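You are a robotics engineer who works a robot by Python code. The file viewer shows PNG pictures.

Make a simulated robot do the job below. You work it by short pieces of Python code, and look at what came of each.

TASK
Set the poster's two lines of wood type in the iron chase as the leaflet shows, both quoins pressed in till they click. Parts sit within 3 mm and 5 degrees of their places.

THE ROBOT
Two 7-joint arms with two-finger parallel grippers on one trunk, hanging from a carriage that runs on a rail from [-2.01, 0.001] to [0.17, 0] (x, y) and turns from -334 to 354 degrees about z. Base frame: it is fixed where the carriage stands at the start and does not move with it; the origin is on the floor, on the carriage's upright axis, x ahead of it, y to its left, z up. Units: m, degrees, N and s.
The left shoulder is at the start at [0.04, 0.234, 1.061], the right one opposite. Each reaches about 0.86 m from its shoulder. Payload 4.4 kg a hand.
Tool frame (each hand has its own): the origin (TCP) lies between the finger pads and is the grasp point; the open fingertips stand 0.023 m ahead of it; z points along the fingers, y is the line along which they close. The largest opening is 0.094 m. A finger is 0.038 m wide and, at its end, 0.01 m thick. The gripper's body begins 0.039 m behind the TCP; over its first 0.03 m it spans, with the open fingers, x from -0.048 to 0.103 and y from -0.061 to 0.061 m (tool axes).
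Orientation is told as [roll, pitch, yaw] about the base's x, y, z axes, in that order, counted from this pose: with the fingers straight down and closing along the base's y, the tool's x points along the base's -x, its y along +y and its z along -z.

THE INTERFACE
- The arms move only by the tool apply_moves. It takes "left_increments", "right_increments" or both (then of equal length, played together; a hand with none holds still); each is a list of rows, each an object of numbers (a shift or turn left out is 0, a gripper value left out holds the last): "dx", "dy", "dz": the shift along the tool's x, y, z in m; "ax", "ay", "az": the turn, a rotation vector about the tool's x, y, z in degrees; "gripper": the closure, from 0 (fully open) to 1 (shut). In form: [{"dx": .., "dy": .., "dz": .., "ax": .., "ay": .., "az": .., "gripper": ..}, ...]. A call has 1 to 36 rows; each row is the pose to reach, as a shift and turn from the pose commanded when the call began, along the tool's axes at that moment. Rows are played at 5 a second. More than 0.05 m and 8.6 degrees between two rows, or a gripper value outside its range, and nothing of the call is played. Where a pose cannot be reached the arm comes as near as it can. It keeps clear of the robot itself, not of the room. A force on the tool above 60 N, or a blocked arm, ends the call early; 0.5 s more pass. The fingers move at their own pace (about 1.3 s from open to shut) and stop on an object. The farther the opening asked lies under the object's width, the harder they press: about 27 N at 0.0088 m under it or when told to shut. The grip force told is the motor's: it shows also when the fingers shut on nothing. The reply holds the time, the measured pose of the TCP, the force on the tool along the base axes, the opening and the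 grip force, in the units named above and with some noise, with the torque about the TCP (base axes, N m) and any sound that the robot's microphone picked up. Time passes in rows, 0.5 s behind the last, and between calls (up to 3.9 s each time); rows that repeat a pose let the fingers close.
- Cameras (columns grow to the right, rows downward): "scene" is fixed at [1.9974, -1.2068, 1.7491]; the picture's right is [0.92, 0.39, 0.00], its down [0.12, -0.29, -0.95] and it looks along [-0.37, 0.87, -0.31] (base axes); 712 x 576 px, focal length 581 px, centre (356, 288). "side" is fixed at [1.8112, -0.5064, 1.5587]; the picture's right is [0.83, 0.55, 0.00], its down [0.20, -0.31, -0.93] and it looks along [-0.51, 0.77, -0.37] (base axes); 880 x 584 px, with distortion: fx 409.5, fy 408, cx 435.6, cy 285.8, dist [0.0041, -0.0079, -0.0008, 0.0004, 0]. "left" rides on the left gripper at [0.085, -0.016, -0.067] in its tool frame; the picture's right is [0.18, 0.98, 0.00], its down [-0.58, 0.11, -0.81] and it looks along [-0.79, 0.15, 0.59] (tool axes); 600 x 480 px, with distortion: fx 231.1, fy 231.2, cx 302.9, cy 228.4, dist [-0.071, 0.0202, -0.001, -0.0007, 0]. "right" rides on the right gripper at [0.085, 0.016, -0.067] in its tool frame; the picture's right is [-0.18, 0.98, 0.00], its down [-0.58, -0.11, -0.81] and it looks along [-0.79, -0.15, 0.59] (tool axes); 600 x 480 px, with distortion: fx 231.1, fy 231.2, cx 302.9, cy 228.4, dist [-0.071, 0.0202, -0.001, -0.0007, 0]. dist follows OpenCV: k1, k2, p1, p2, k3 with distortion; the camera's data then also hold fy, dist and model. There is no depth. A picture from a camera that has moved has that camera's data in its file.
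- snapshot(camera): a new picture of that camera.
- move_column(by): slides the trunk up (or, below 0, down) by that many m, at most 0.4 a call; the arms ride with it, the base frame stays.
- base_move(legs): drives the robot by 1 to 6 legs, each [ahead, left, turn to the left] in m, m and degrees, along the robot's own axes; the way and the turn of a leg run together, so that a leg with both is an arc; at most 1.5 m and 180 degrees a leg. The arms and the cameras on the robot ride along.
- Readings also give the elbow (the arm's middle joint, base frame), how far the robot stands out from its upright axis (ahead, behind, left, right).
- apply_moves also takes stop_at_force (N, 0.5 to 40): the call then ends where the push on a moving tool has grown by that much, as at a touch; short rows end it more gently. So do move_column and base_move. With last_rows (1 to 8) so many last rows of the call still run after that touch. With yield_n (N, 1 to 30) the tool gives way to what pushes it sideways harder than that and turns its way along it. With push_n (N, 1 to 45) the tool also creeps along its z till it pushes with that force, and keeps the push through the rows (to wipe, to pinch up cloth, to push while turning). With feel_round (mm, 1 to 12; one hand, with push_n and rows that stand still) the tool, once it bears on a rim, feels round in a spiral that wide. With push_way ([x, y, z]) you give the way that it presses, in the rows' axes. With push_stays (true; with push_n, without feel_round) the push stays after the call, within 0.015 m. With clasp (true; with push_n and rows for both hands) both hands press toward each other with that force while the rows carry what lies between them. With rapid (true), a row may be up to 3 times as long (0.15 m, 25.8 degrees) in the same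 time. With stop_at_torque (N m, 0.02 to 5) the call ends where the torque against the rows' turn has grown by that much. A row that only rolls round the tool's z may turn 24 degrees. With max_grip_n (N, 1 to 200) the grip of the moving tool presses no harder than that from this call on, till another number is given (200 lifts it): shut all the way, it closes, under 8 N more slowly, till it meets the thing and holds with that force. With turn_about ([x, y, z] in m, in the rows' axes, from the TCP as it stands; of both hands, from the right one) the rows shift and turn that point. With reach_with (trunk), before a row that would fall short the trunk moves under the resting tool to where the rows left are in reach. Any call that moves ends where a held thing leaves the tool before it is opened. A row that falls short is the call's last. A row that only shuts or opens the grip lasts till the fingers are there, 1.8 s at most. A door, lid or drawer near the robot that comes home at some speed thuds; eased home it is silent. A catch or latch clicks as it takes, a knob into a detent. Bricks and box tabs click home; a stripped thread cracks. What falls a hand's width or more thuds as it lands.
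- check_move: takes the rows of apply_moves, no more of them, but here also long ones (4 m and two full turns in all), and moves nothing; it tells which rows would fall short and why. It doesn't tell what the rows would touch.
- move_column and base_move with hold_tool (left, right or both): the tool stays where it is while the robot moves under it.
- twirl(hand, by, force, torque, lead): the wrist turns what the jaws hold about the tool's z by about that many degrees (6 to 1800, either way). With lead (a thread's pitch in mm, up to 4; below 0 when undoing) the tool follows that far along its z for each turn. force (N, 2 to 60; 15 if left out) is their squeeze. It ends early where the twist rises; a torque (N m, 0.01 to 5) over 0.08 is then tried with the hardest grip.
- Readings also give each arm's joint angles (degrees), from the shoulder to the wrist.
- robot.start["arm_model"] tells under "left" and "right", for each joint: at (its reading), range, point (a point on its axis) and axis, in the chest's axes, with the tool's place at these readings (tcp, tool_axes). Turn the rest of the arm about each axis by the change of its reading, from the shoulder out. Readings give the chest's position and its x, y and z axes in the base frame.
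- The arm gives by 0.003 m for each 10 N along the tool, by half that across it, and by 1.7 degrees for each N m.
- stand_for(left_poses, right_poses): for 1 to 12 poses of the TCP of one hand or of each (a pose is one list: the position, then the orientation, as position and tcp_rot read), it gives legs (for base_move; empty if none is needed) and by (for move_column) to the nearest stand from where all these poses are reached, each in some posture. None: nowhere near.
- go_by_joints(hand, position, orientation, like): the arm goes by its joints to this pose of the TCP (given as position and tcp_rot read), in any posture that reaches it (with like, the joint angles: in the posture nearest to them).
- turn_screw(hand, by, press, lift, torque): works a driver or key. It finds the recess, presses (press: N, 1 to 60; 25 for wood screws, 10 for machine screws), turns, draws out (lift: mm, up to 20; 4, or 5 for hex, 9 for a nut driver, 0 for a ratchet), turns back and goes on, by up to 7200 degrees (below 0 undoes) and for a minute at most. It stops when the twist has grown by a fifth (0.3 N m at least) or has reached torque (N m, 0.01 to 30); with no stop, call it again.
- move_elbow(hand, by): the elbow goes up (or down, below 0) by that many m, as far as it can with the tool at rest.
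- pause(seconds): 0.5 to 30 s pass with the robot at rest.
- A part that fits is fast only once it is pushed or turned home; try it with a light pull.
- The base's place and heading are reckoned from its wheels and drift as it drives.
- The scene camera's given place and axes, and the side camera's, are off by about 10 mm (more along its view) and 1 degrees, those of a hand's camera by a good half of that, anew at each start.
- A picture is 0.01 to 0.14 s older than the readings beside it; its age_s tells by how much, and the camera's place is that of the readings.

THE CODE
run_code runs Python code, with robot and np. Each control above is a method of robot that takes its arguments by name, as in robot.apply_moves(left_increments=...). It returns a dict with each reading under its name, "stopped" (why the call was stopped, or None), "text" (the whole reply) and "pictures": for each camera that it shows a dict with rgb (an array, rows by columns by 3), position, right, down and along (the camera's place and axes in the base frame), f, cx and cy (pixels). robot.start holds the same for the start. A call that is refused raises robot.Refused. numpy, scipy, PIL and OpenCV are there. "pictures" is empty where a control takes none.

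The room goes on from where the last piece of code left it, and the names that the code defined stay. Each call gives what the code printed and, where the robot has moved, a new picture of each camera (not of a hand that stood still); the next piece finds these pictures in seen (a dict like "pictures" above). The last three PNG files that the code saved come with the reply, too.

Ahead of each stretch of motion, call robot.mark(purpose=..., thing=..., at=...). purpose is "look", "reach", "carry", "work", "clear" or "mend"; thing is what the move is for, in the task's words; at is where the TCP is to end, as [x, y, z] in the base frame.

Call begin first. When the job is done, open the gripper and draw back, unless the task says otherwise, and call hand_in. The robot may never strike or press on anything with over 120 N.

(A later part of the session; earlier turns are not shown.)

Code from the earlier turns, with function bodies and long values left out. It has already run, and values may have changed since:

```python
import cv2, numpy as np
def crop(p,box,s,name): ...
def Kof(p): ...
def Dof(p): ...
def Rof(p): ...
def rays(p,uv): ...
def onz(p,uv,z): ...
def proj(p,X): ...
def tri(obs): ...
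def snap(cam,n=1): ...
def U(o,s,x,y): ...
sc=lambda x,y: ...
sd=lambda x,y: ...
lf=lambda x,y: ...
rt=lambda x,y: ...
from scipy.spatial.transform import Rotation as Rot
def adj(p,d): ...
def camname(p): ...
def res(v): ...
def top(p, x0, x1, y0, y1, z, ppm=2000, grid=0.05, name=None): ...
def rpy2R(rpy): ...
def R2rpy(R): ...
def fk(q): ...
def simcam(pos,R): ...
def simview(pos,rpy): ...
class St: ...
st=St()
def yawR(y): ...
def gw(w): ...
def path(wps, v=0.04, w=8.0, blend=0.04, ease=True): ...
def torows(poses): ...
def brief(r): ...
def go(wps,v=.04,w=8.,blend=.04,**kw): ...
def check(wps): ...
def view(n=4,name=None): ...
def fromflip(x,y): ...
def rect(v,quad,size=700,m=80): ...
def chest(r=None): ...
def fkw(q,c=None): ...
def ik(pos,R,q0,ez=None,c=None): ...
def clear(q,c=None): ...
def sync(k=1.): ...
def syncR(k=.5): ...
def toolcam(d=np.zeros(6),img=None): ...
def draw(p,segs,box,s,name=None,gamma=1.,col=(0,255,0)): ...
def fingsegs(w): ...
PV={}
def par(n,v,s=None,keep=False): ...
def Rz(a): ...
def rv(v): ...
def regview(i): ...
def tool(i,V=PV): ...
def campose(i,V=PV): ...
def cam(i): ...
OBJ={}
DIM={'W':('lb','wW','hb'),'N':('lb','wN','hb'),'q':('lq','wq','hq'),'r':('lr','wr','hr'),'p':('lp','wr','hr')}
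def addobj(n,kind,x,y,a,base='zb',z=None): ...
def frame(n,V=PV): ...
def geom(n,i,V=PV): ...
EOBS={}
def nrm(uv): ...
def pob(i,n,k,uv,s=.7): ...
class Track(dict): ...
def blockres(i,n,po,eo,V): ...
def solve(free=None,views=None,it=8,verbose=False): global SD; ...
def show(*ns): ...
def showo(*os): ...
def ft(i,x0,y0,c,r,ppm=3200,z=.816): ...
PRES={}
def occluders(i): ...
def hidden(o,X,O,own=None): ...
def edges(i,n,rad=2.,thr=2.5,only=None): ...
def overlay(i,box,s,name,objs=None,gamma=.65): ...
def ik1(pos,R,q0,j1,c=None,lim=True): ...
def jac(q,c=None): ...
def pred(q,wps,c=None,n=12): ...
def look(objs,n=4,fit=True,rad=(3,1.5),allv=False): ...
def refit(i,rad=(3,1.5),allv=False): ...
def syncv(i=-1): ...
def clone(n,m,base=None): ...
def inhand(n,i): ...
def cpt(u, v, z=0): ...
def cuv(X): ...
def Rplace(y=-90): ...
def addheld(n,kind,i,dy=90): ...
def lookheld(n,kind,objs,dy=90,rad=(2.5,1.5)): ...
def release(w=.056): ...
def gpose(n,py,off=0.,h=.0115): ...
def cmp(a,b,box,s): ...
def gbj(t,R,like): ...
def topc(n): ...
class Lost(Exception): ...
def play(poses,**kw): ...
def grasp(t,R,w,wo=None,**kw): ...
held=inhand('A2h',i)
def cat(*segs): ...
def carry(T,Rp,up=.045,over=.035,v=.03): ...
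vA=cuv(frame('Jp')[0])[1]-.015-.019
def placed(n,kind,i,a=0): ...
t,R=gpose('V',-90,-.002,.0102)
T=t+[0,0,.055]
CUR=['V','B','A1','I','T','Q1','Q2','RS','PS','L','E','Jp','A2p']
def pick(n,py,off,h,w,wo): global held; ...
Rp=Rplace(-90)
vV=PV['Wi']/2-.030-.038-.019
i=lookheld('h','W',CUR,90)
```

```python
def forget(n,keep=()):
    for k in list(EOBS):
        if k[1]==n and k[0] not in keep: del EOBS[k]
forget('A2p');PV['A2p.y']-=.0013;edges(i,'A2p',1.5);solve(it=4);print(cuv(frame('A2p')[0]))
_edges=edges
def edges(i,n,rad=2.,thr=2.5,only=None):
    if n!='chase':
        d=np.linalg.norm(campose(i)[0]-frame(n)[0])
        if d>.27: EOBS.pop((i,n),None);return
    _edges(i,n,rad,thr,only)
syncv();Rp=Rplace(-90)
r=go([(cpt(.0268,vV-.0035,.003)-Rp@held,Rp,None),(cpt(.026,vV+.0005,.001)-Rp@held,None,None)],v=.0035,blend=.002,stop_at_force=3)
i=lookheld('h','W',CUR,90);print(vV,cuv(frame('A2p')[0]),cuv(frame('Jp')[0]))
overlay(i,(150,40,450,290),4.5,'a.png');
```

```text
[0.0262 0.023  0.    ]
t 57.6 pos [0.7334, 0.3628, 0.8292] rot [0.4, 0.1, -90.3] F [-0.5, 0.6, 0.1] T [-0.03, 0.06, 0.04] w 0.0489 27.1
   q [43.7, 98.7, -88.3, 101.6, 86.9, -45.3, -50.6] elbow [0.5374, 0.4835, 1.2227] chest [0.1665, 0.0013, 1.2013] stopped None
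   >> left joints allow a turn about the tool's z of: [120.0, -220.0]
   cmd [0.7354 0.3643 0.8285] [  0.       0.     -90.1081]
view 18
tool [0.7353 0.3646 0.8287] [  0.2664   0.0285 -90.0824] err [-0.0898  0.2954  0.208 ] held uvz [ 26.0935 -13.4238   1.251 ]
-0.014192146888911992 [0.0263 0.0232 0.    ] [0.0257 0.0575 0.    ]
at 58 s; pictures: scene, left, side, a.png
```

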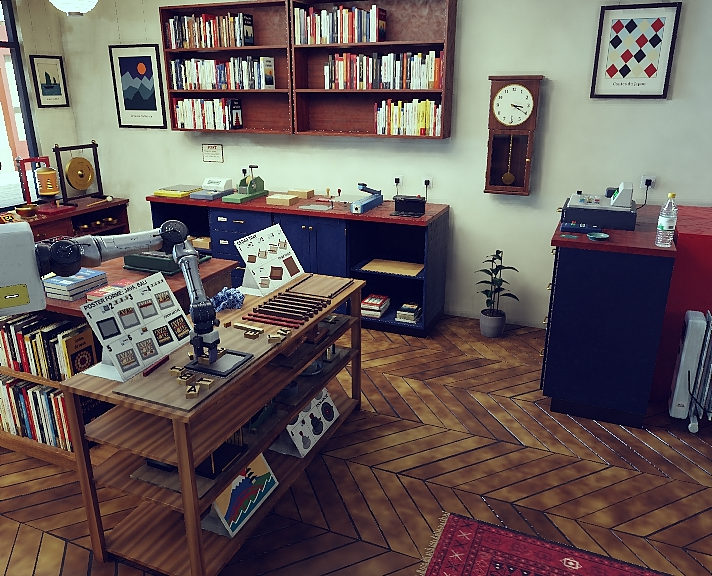

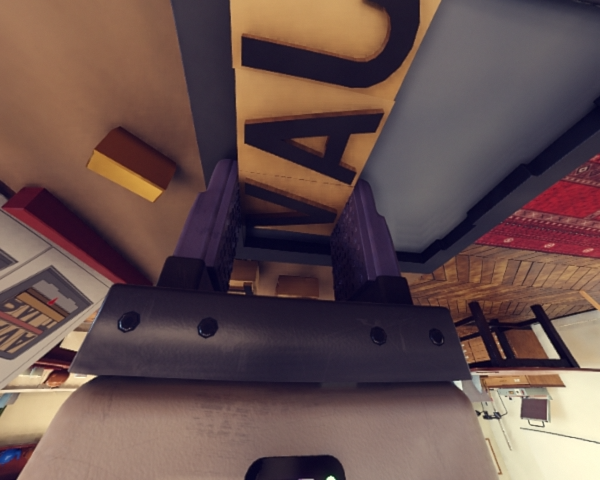

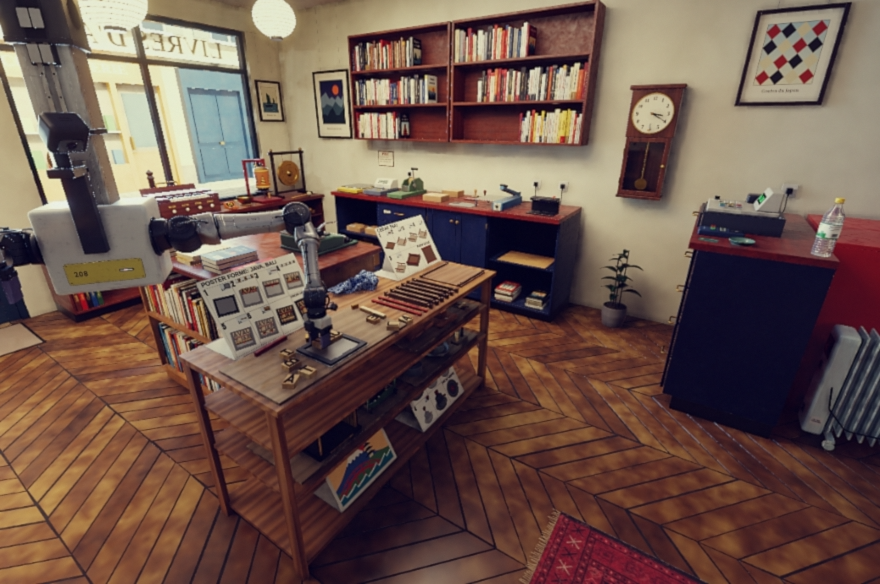

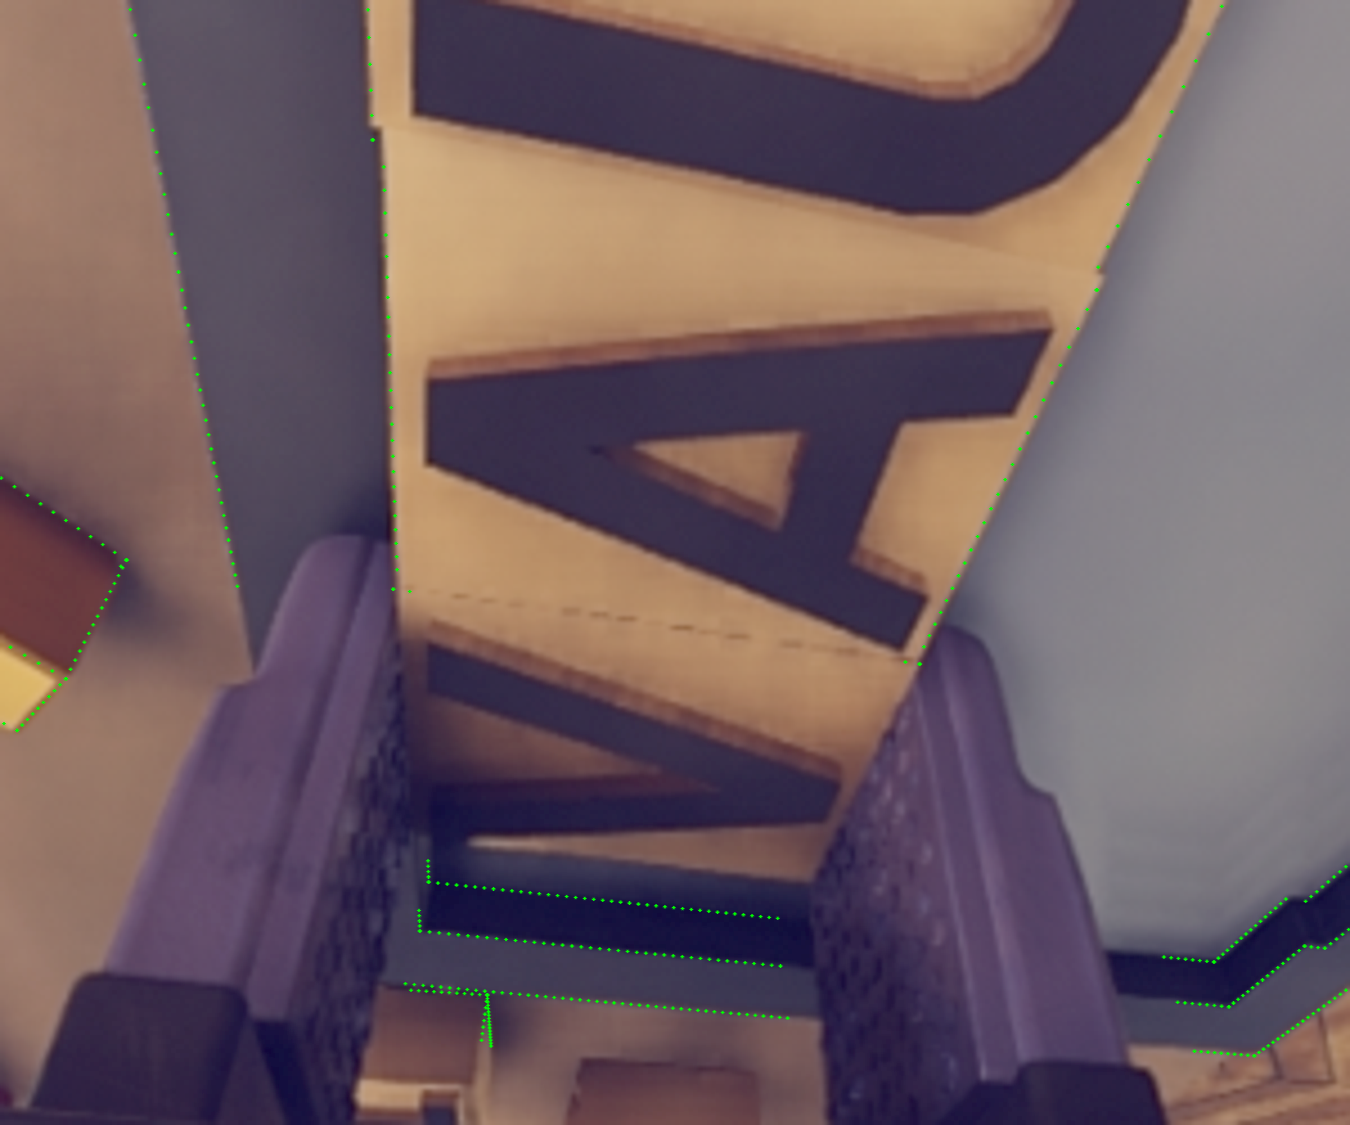

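```python
syncv();placed('Vp','W',i);CUR.append('Vp');release(.057)
t,R=gpose('A1',-90,-.005,.0102);T=t+[0,0,.055]
print(pred(st.last['left_joint angles'],[(T,R),(t,R)]))
st.thing='wood type A';robot.mark(purpose='reach',thing=st.thing,at=t.tolist())
r=go([(st.p+[0,0,.045],None,gw(.058)),(T,R,gw(.058))],v=.035,blend=.022)
i=look(CUR);showo('A1','T','B')
c,Rb,d=frame('A1');print((geom('T',i)[:4]-c)@Rb)
overlay(i,(0,0,600,320),3,'a.png');
```

```text
t 58.6 pos [0.7332, 0.3633, 0.8291] rot [0.4, 0.1, -90.3] F [-0.5, 0.2, 0.4] T [-0.05, -0.04, 0.02] w 0.0568 0.0
   q [43.7, 98.8, -88.3, 101.6, 87.1, -45.3, -50.7] elbow [0.5374, 0.4835, 1.2227] chest [0.1665, 0.0012, 1.2013] stopped None
   >> left_mean force: [0.02, -0.12, 0.16]
   >> left joints allow a turn about the tool's z of: [120.0, -220.0]
   cmd [0.7353 0.3646 0.8287] [  0.2664   0.0285 -90.0824]
(array([ 53.5,  70.5, -77.3,  89. ,  78. , -68.1, -96.9]), array([0.1282, 0.2244, 0.201 ]))
t 61.2 pos [0.8339, 0.1484, 0.8814] rot [-0.3, -0.2, -151.8] F [0.0, -0.7, 0.2] T [0.01, -0.01, 0.02] w 0.0568 0.2
   q [58.8, 73.8, -76.3, 93.7, 80.4, -74.6, -96.4] elbow [0.6319, 0.3877, 1.1368] chest [0.166, 0.0, 1.2004] stopped None
   >> left joints allow a turn about the tool's z of: [70.0, -270.0]
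   cmd [0.8343 0.1498 0.8807] [   0.        0.     -151.5697]
view 19
tool [0.8345 0.1498 0.8808] [  -0.2573   -0.2028 -151.897 ] camderived [0.8342 0.1501 0.8797] read [0.8339 0.1484 0.8814] cmd [0.8343 0.1498 0.8807]
A1.x=838.7(0.3) A1.y=152.2(0.2) A1.a=-61.4(0.2)
T.x=841.0(0.2) T.y=213.2(0.2) T.a=4.8(0.2)
B.x=759.6(0.2) B.y=215.5(0.2) B.a=-89.8(0.2)
[[-0.0451  0.0005  0.0195]
 [-0.0801  0.016   0.0195]
 [-0.0598  0.062   0.0195]
 [-0.0248  0.0466  0.0195]]
at 61 s; pictures: scene, left, side, a.png
```

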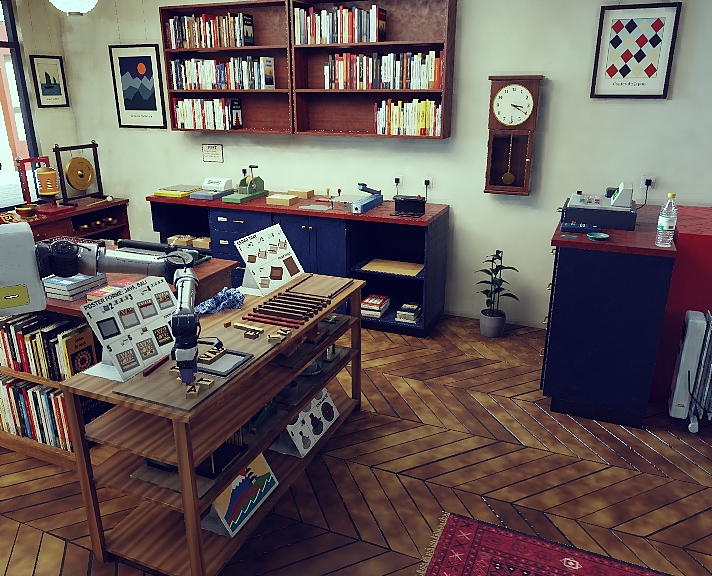

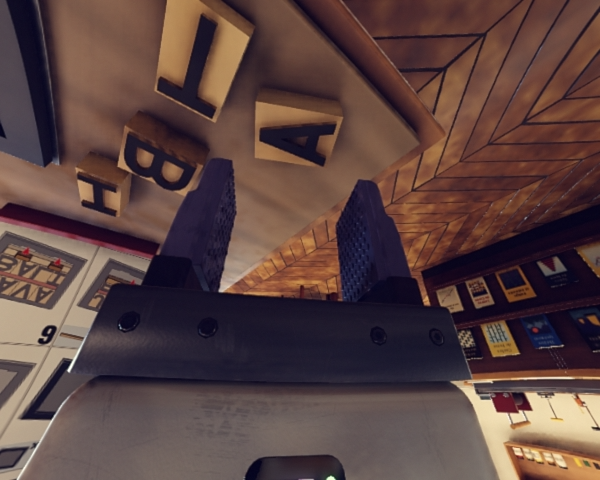

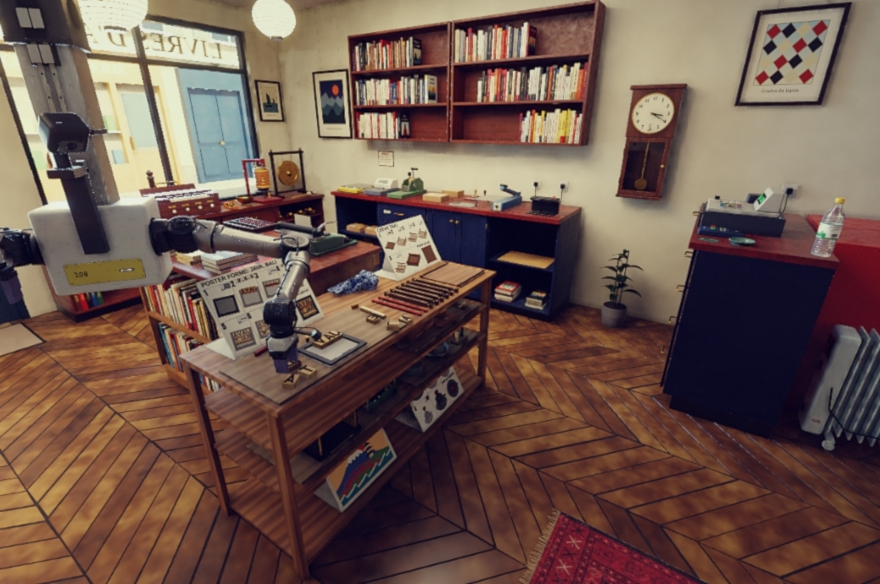

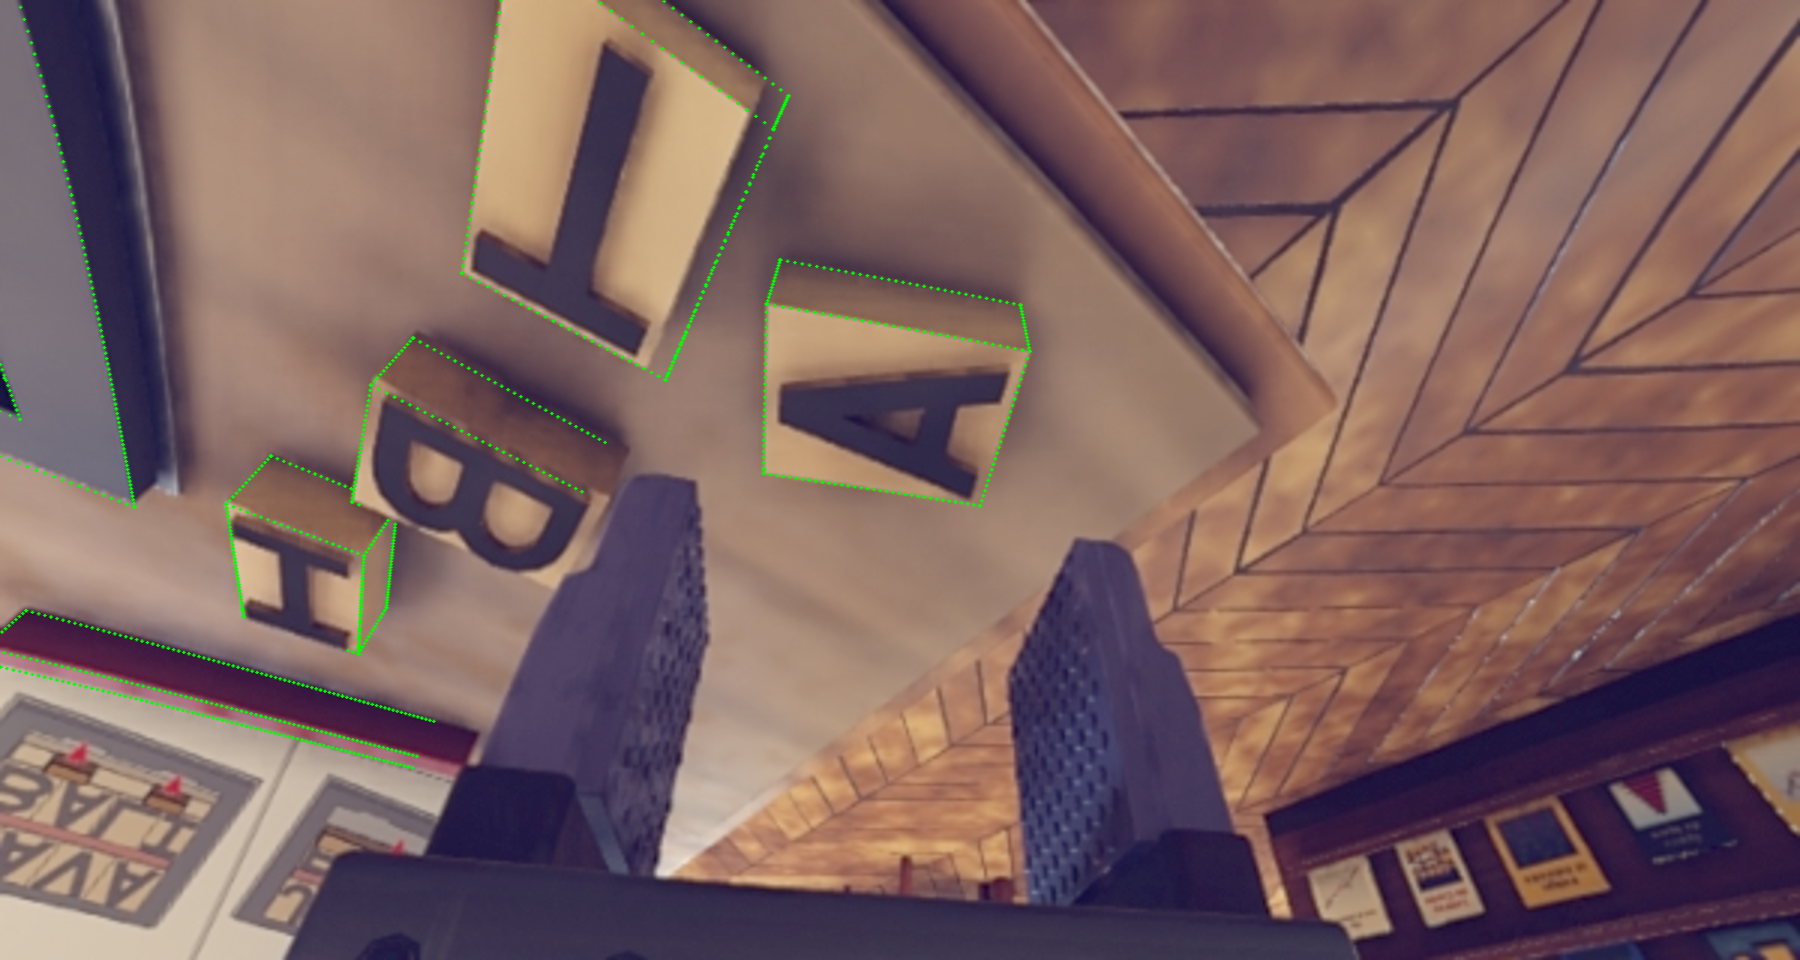

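```python
def rekind(k,names,w0):
    par('w'+k,w0,.002);DIM[k]=('lb','w'+k,'hb')
    for n in names: OBJ[n]=(k,OBJ[n][1])
rekind('T',['T'],.0345);PV['T.y']+=.0018;rekind('B',['B'],.039);rekind('V',['V','Vg','Vp'],.038);rekind('I',['I'],.03)
import inspect
_occ=occluders
def occluders(i):
    O=_occ(i)
    for n in PRES.get(i,[]):
        if OBJ[n][0] in 'TBVILE':
            c,R,h=O[n];O[n+'#']=(c+R@[0,0,h[2]+.001],R,np.array([h[0]-.003,h[1]-.003,.001]))
    return O
for k in (0,15,16,17,18): EOBS.pop((k,'T'),None)
refit(i,(2,1.5));show('wW','wV','wB','wI','wN','wL','wT','Wi');showo('A1')
i=pick('A1',-90,-.003,.0105,.05,.057)
syncv();Rp=Rplace(-90);vA1=-PV['Wi']/2+.019+.0007
robot.mark(purpose='carry',thing=st.thing,at=(cpt(.026,vA1,.001)-Rp@held).tolist())
r=carry(cpt(.028,vA1-.004,.014)-Rp@held,Rp)
i=lookheld('h','W',CUR,90);print(vA1,cuv(frame('Vp')[0]),cuv(frame('A2p')[0]),cuv(frame('Jp')[0]))
overlay(i,(0,0,600,320),3,'a.png');
```

```text
tool [0.8344 0.1498 0.8807] [  -0.2731   -0.2721 -151.8826] camderived [0.8342 0.1501 0.8797] read [0.8339 0.1484 0.8814] cmd [0.8343 0.1498 0.8807]
wW=38.2(0.1) wV=38.2(0.1) wB=39.3(0.2) wI=30.1(0.1) wN=30.1(0.1) wL=36.1(0.6) wT=34.1(0.1) Wi=145.2(0.1)
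A1.x=838.7(0.3) A1.y=152.2(0.2) A1.a=-61.3(0.2)
t 63.2 pos [0.8351, 0.1493, 0.8257] rot [0.2, 0.3, -151.2] F [-1.0, 0.2, -0.4] T [0.04, -0.01, 0.0] w 0.0489 27.4
   q [53.9, 70.6, -77.7, 88.8, 78.0, -67.8, -96.7] elbow [0.6357, 0.3747, 1.1132] chest [0.166, 0.0001, 1.2004] stopped None
   >> left joints allow a turn about the tool's z of: [70.0, -270.0]
   cmd [0.8361 0.1508 0.826 ] [   0.        0.     -151.3349]
view 20
tool [0.8359 0.1504 0.8251] [   0.3447    0.2924 -151.3382] camderived [0.8362 0.1499 0.8256] read [0.8351 0.1493 0.8257] cmd [0.8361 0.1508 0.826 ]
A1.x=838.8(0.2) A1.y=152.2(0.2) A1.a=-61.3(0.2)
A1g.x=838.0(0.3) A1g.y=151.2(0.3) A1g.a=-61.6(0.3)
in hand [0.002  0.0001 0.0326] 89.75769589353445
t 66.2 pos [0.7371, 0.3217, 0.8439] rot [-0.4, 0.3, -89.7] F [-0.5, 0.1, -0.2] T [0.0, 0.02, 0.0] w 0.0489 26.6
   q [43.0, 97.2, -82.8, 106.0, 83.7, -50.9, -43.2] elbow [0.5417, 0.4811, 1.2157] chest [0.166, 0.0001, 1.2004] stopped None
   >> left joints allow a turn about the tool's z of: [120.0, -210.0]
   cmd [0.7373 0.3212 0.8417] [  0.       0.     -90.1035]
view 21
tool [0.7365 0.3216 0.8426] [ -0.3068   0.1049 -89.7715] err [-0.8041  0.4436  0.844 ] held uvz [ 26.9779 -56.4683  14.9031]
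-0.05292731857162896 [ 0.0261 -0.0143  0.    ] [0.0263 0.0232 0.    ] [0.0257 0.0575 0.    ]
at 66 s; pictures: scene, left, side, a.png
```

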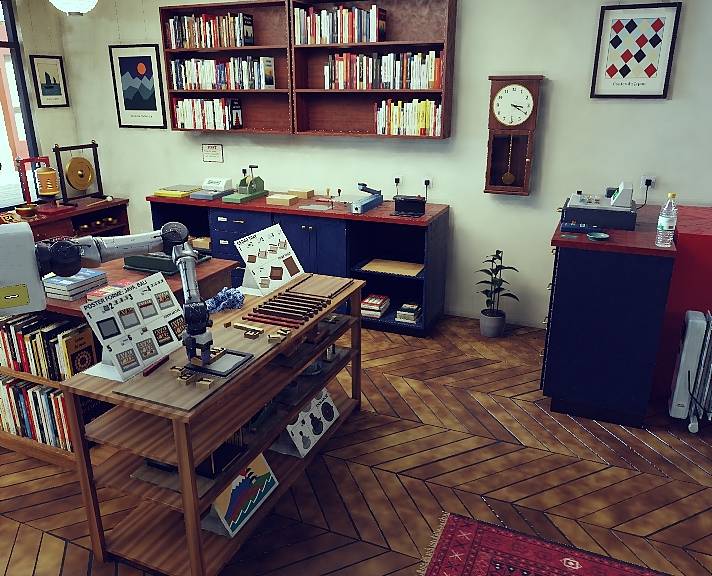

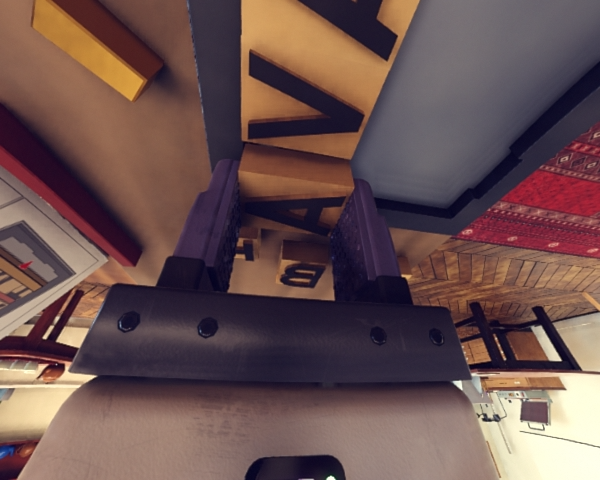

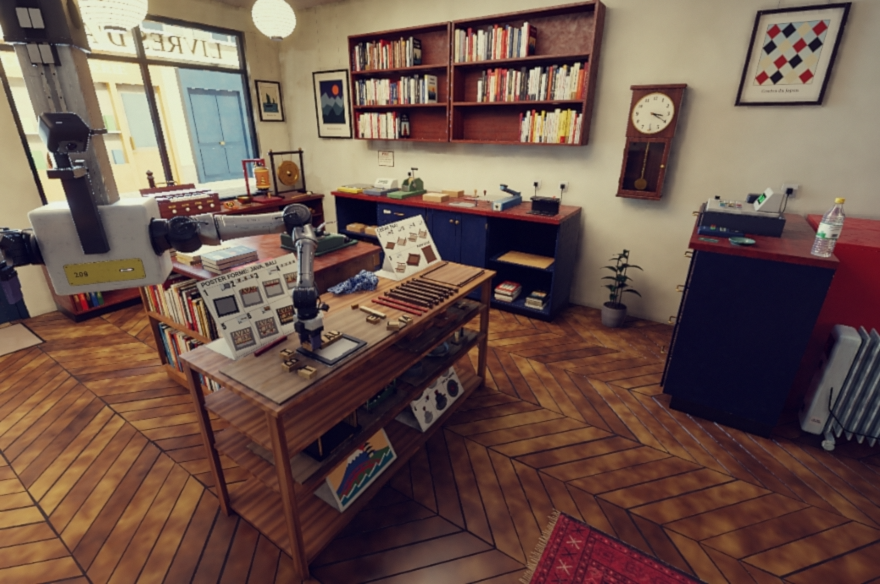

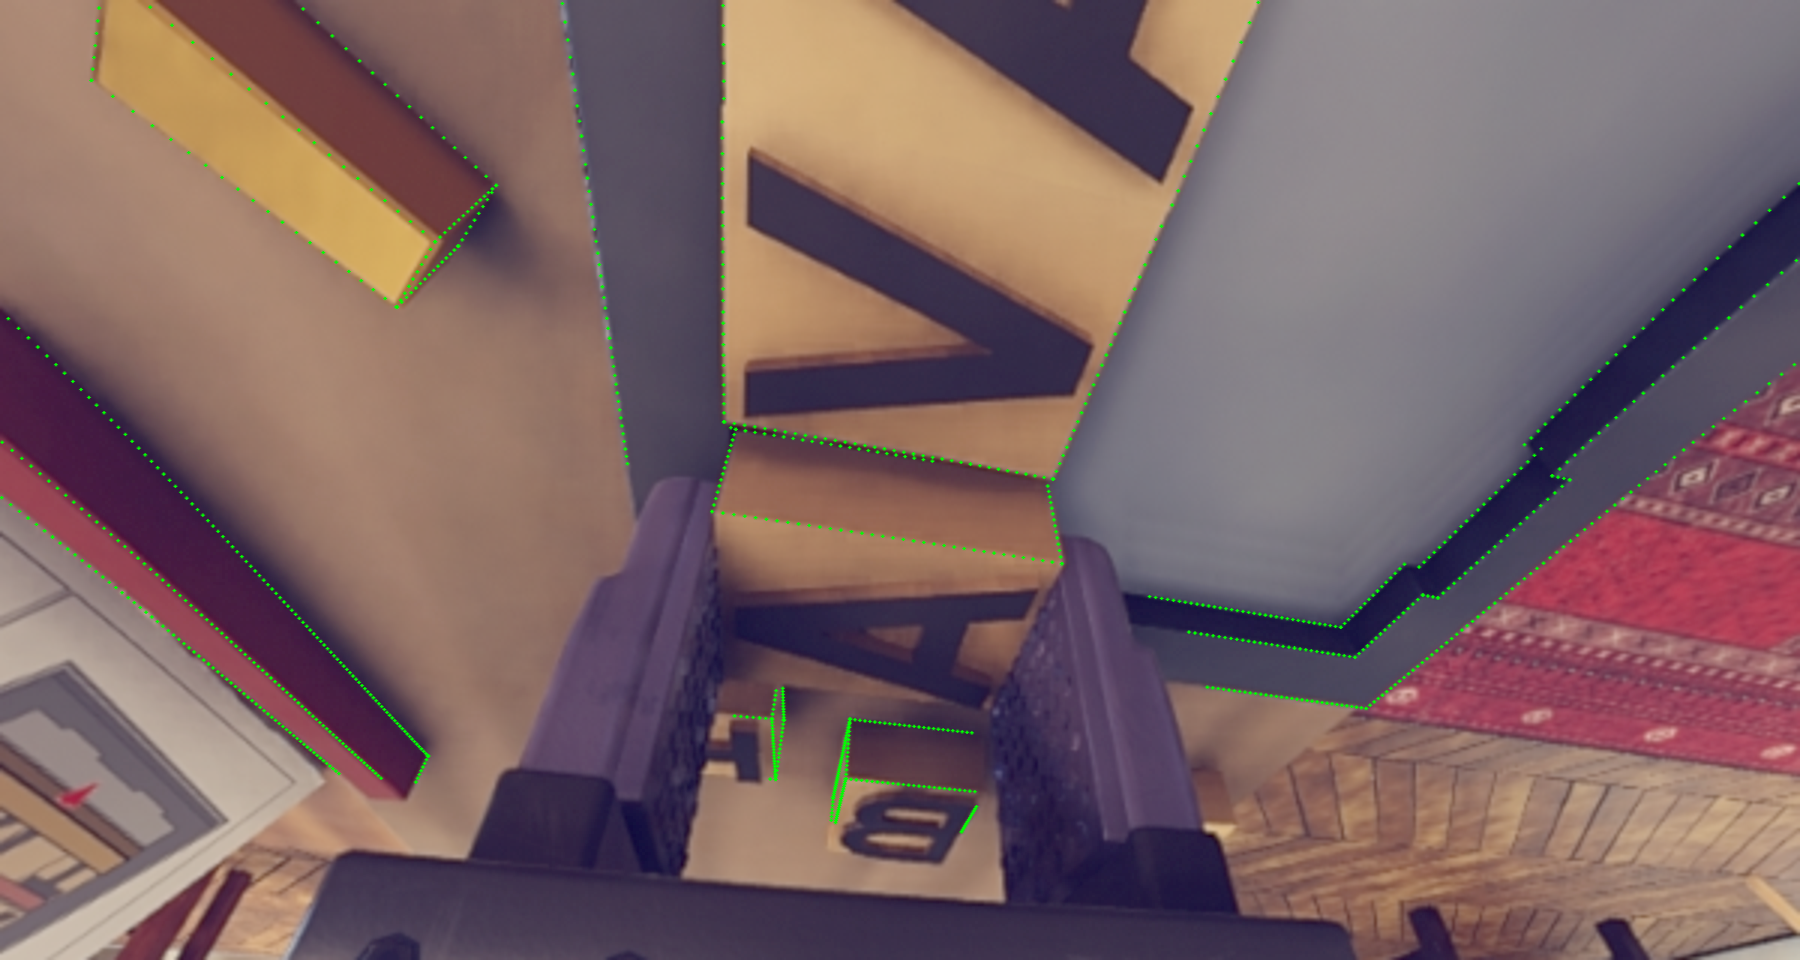

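```python
syncv();Rp=Rplace(-90)
r=go([(cpt(.027,-.0524,.0135)-Rp@held,Rp,None),(cpt(.027,-.0524,.005)-Rp@held,Rp,None),(cpt(.026,-.0526,.0012)-Rp@held,None,None)],v=.003,blend=.001,stop_at_force=5)
i=lookheld('h','W',CUR,90)
overlay(i,(150,40,450,290),4,'a.png');
```

```text
t 67.9 pos [0.7345, 0.3242, 0.8302] rot [0.3, -0.1, -90.1] F [0.5, -0.6, -0.9] T [0.01, 0.0, 0.05] w 0.0489 26.7
   q [41.9, 96.3, -83.9, 104.9, 82.9, -48.4, -43.4] elbow [0.5431, 0.4795, 1.2094] chest [0.166, 0.0001, 1.2004] stopped None
   >> left joints allow a turn about the tool's z of: [120.0, -210.0]
   cmd [0.7353 0.3256 0.8289] [  0.       0.     -90.0964]
view 22
tool [0.7355 0.3247 0.8289] [  0.0956   0.0229 -90.0969] err [ 0.1405 -0.8138  0.0449] held uvz [ 26.1969 -53.3855   1.2252]
at 68 s; pictures: scene, left, side, a.png
```

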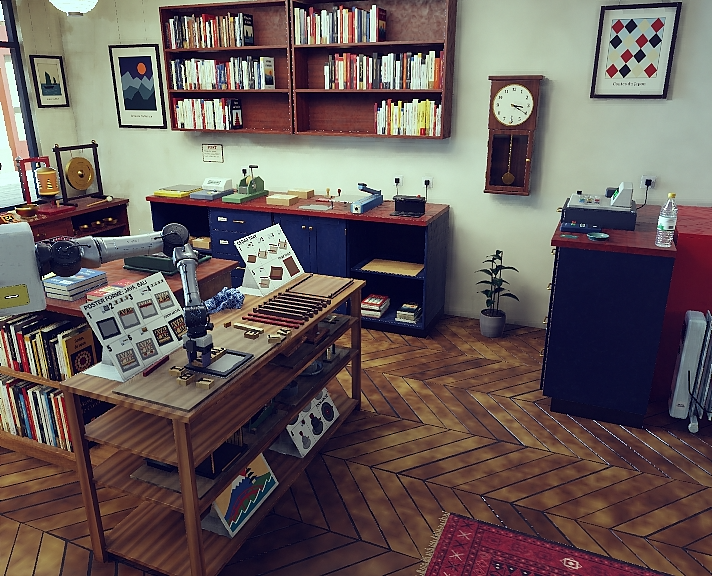

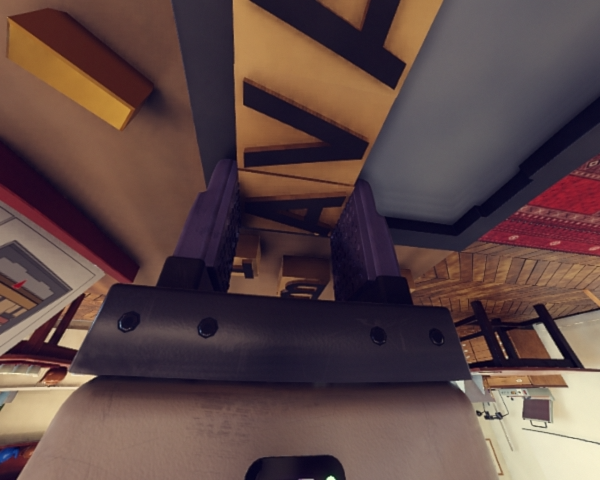

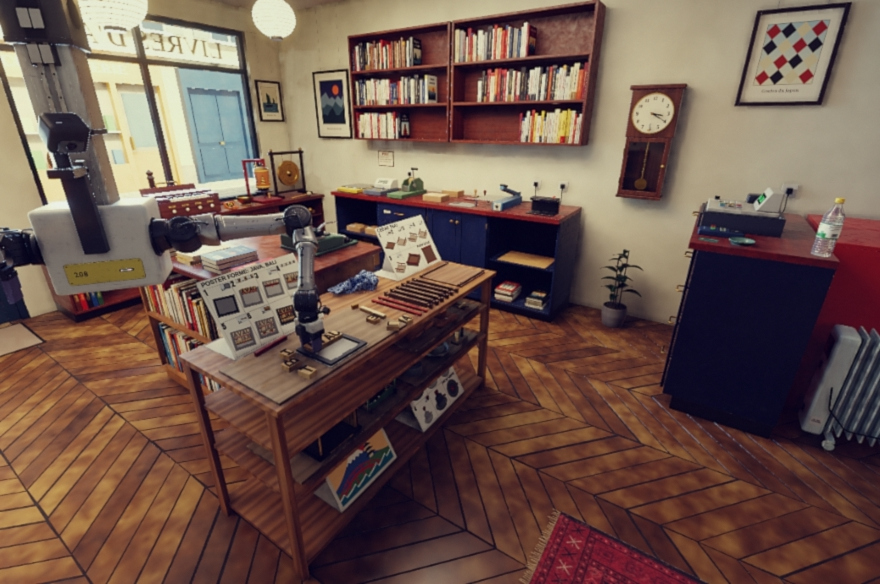

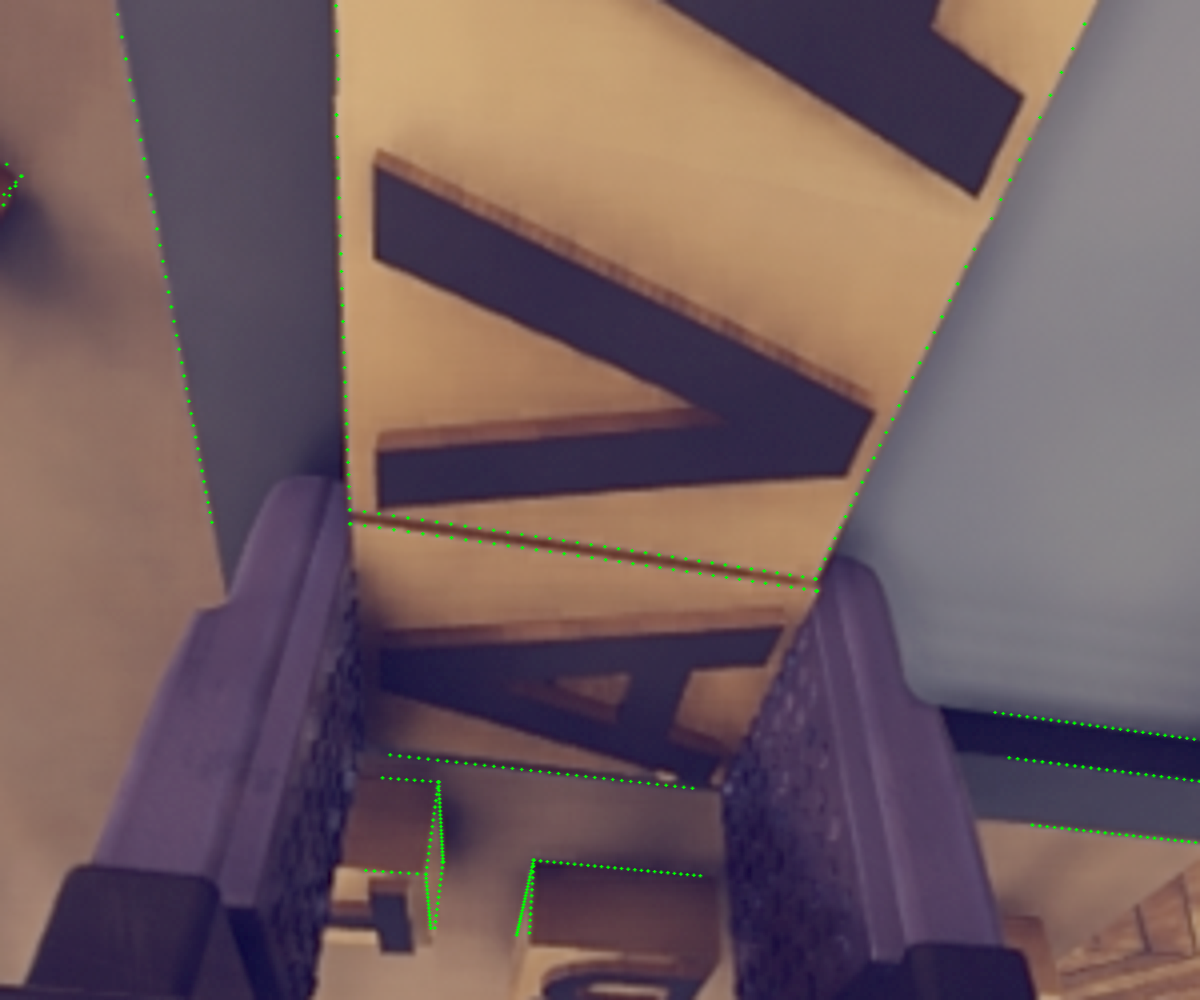

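```python
def toolpts(k,uv,x=.018):
    c=cam(k);t,R=tool(k);d=rays(c,uv)@R;o=R.T@(c['position']-t);return o+d*((x-o[0])/d[:,0])[:,None]
print(toolpts(2,[U((80,130),4.5,*p) for p in [(630,130),(560,118),(520,140),(465,255),(443,263),(280,553)]])*1000+[0,33.4,0])
print(toolpts(2,[U((80,130),4.5,*p) for p in [(1298,230),(1360,238),(1385,265),(1432,397),(1455,408),(1540,668)]])*1000-[0,33.4,0])
syncv();placed('A1p','W',i);CUR.append('A1p');release(.057)
t,R=gpose('RS',-90,0,.006);T=t+[0,0,.05]
print(pred(st.last['left_joint angles'],[(T,R),(t,R)]))
st.thing='red strip';robot.mark(purpose='reach',thing=st.thing,at=t.tolist())
r=go([(st.p+[0,0,.045],None,gw(.057)),(T,R,gw(.03))],v=.03,blend=.022)
i=look(CUR);showo('RS');show('lr','wr','hr')
overlay(i,(0,0,600,320),3,'a.png');
```

```text
[[ 18.      -1.3176  22.8376]
 [ 18.      -8.1531  23.1737]
 [ 18.     -10.8418  19.117 ]
 [ 18.     -11.0363   3.241 ]
 [ 18.     -12.4862   1.9885]
 [ 18.     -14.4473 -26.9118]]
[[ 18.       1.7102  22.9259]
 [ 18.       9.073   23.27  ]
 [ 18.      11.1682  19.478 ]
 [ 18.      11.9051   1.2927]
 [ 18.      14.1174   0.2625]
 [ 18.      14.4738 -26.9605]]
t 68.7 pos [0.7344, 0.3241, 0.8302] rot [0.2, -0.1, -90.1] F [0.5, -0.8, -0.4] T [-0.06, -0.01, 0.01] w 0.0569 0.1
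   q [41.9, 96.3, -83.9, 104.9, 82.9, -48.4, -43.4] elbow [0.5431, 0.4795, 1.2094] chest [0.166, 0.0001, 1.2004] stopped None
   >> left_mean force: [-0.02, 0.02, -0.23]
   >> left joints allow a turn about the tool's z of: [120.0, -210.0]
   cmd [0.7355 0.3247 0.8289] [  0.0956   0.0229 -90.0969]
(array([ 38.6,  98.1, -92.3, 131.2,  53.1, -47.7,  -0.1]), array([0.1545, 0.134 , 0.0523]))
t 71.0 pos [0.59, 0.2598, 0.8724] rot [0.2, 0.1, -83.0] F [0.0, 0.4, -0.3] T [-0.02, -0.01, 0.02] w 0.0292 0.1
   q [42.7, 104.3, -89.6, 137.0, 59.7, -52.1, -4.4] elbow [0.515, 0.4919, 1.2482] chest [0.1657, -0.0004, 1.1999] stopped None
   >> left joints allow a turn about the tool's z of: [170.0, -180.0]
   cmd [0.5911 0.2605 0.8715] [  0.       0.     -82.9219]
view 23
tool [0.5903 0.2608 0.8717] [  0.2165   0.0079 -83.1462] camderived [0.5904 0.2608 0.8722] read [0.59   0.2598 0.8724] cmd [0.5911 0.2605 0.8715]
RS.x=591.1(0.2) RS.y=260.5(0.2) RS.a=7.1(0.1)
lr=12.0(0.0) wr=143.9(0.2) hr=16.6(0.1)
at 71 s; pictures: scene, left, side, a.png
```

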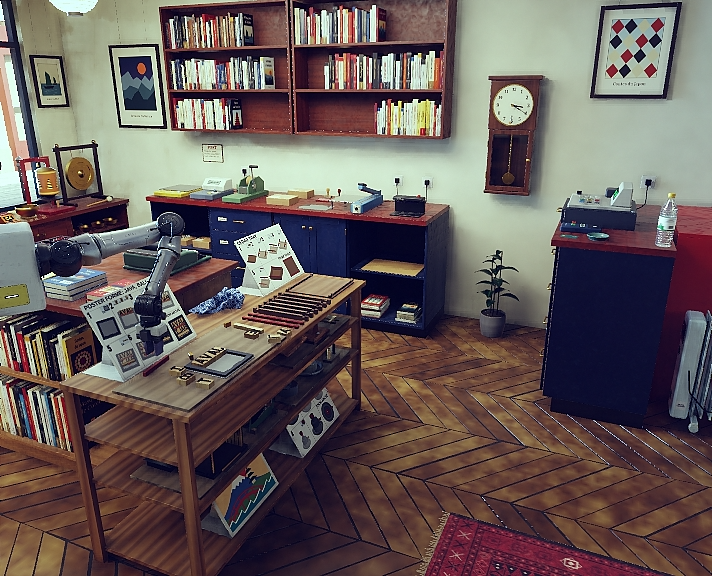

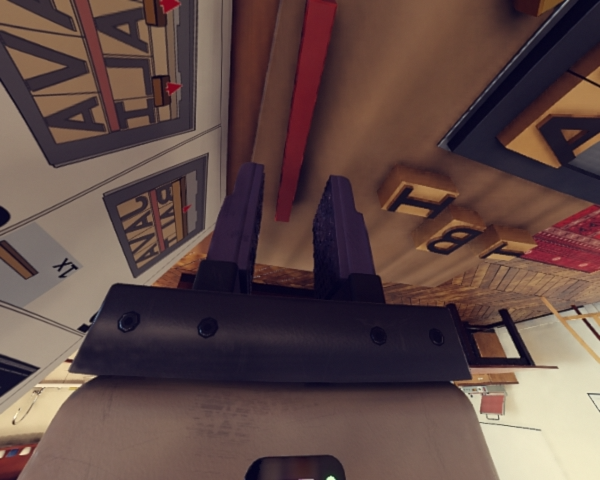

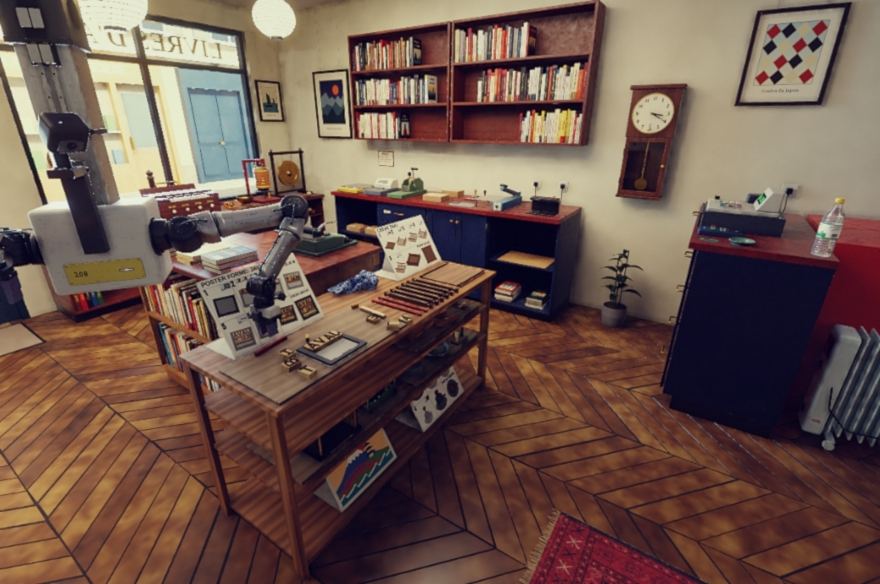

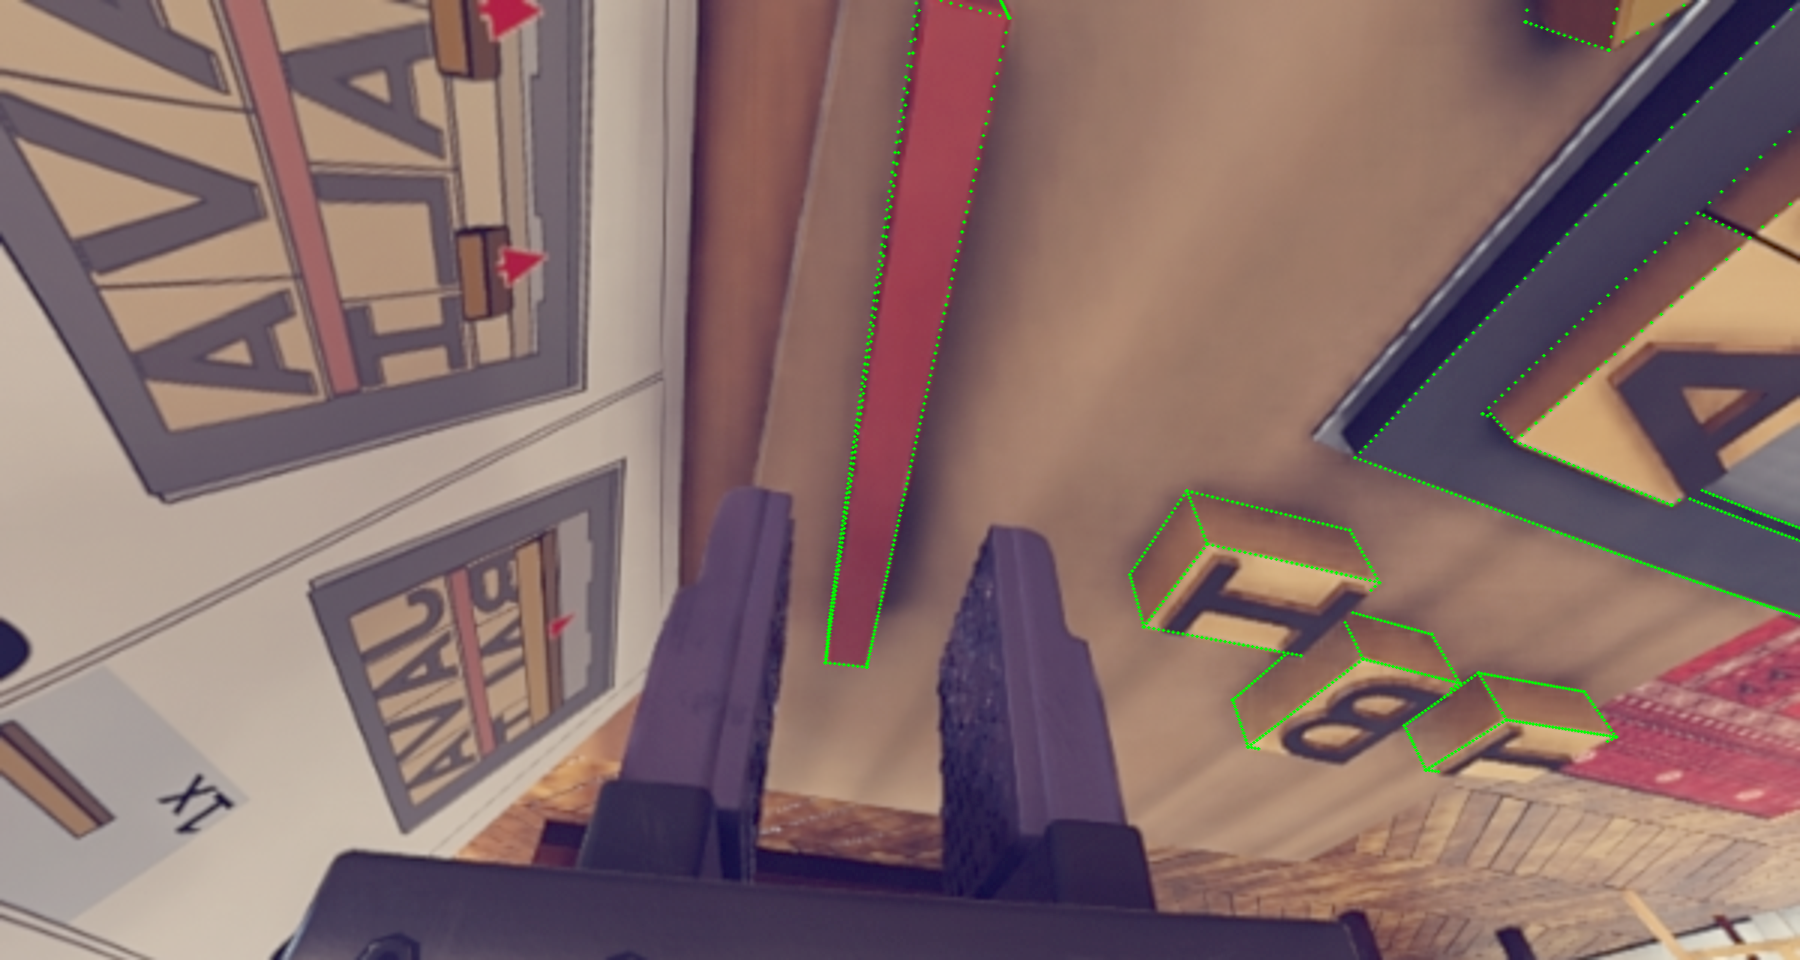

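```python
i=pick('RS',-90,0,.006,.012,.026)
syncv();Rp=Rplace(-90)
def tiltx(R,deg): return Rot.from_rotvec(Rz(PV['ca'])@[np.radians(deg),0,0]).as_matrix()@R   # >0: the -y end is low
Rt_=tiltx(Rp,-3);uR=.076
robot.mark(purpose='carry',thing=st.thing,at=(cpt(uR,0,0)-Rp@held).tolist())
r=carry(cpt(uR,-.002,.018)-Rt_@held,Rt_,up=.05,over=.03)
i=lookheld('h','r',CUR,90);PV['h.rx']=np.radians(R2rpy(tool(i)[1])[1])
overlay(i,(0,0,600,320),3,'a.png');
```

```text
t 73.2 pos [0.5915, 0.2591, 0.8218] rot [-0.1, -0.1, -82.5] F [-0.6, 0.1, -0.8] T [0.01, 0.02, -0.04] w 0.0109 27.0
   q [39.7, 97.9, -93.3, 131.1, 53.6, -47.9, -0.1] elbow [0.5382, 0.4845, 1.2165] chest [0.1658, -0.0004, 1.1999] stopped None
   >> left joints allow a turn about the tool's z of: [170.0, -170.0]
   cmd [0.5911 0.2605 0.8215] [  0.       0.     -82.9194]
view 24
tool [0.5916 0.2602 0.8209] [ -0.2327  -0.1362 -82.5525] camderived [0.5918 0.26   0.8215] read [0.5915 0.2591 0.8218] cmd [0.5911 0.2605 0.8215]
RS.x=591.1(0.2) RS.y=260.5(0.2) RS.a=7.1(0.1)
RSg.x=591.5(0.2) RSg.y=260.7(0.2) RSg.a=7.3(0.1)
in hand [0.0006 0.0001 0.0284] 89.85651637901333
t 76.2 pos [0.7857, 0.3784, 0.8422] rot [0.2, -2.7, -90.2] F [-0.3, 0.9, 0.3] T [-0.01, 0.0, -0.01] w 0.0109 27.2
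   q [46.9, 96.0, -86.2, 90.4, 97.9, -49.5, -64.2] elbow [0.5442, 0.4766, 1.2075] chest [0.1662, 0.0003, 1.1986] stopped None
   >> left joints allow a turn about the tool's z of: [100.0, -230.0]
   cmd [0.7854 0.3791 0.8415] [  0.      -3.     -90.1066]
view 25
tool [0.7868 0.379  0.8415] [  0.1516  -2.7114 -90.2599] err [ 1.337  -0.0527 -0.0462] held uvz [77.4016 -1.9189 17.9523]
at 76 s; pictures: scene, left, side, a.png
```

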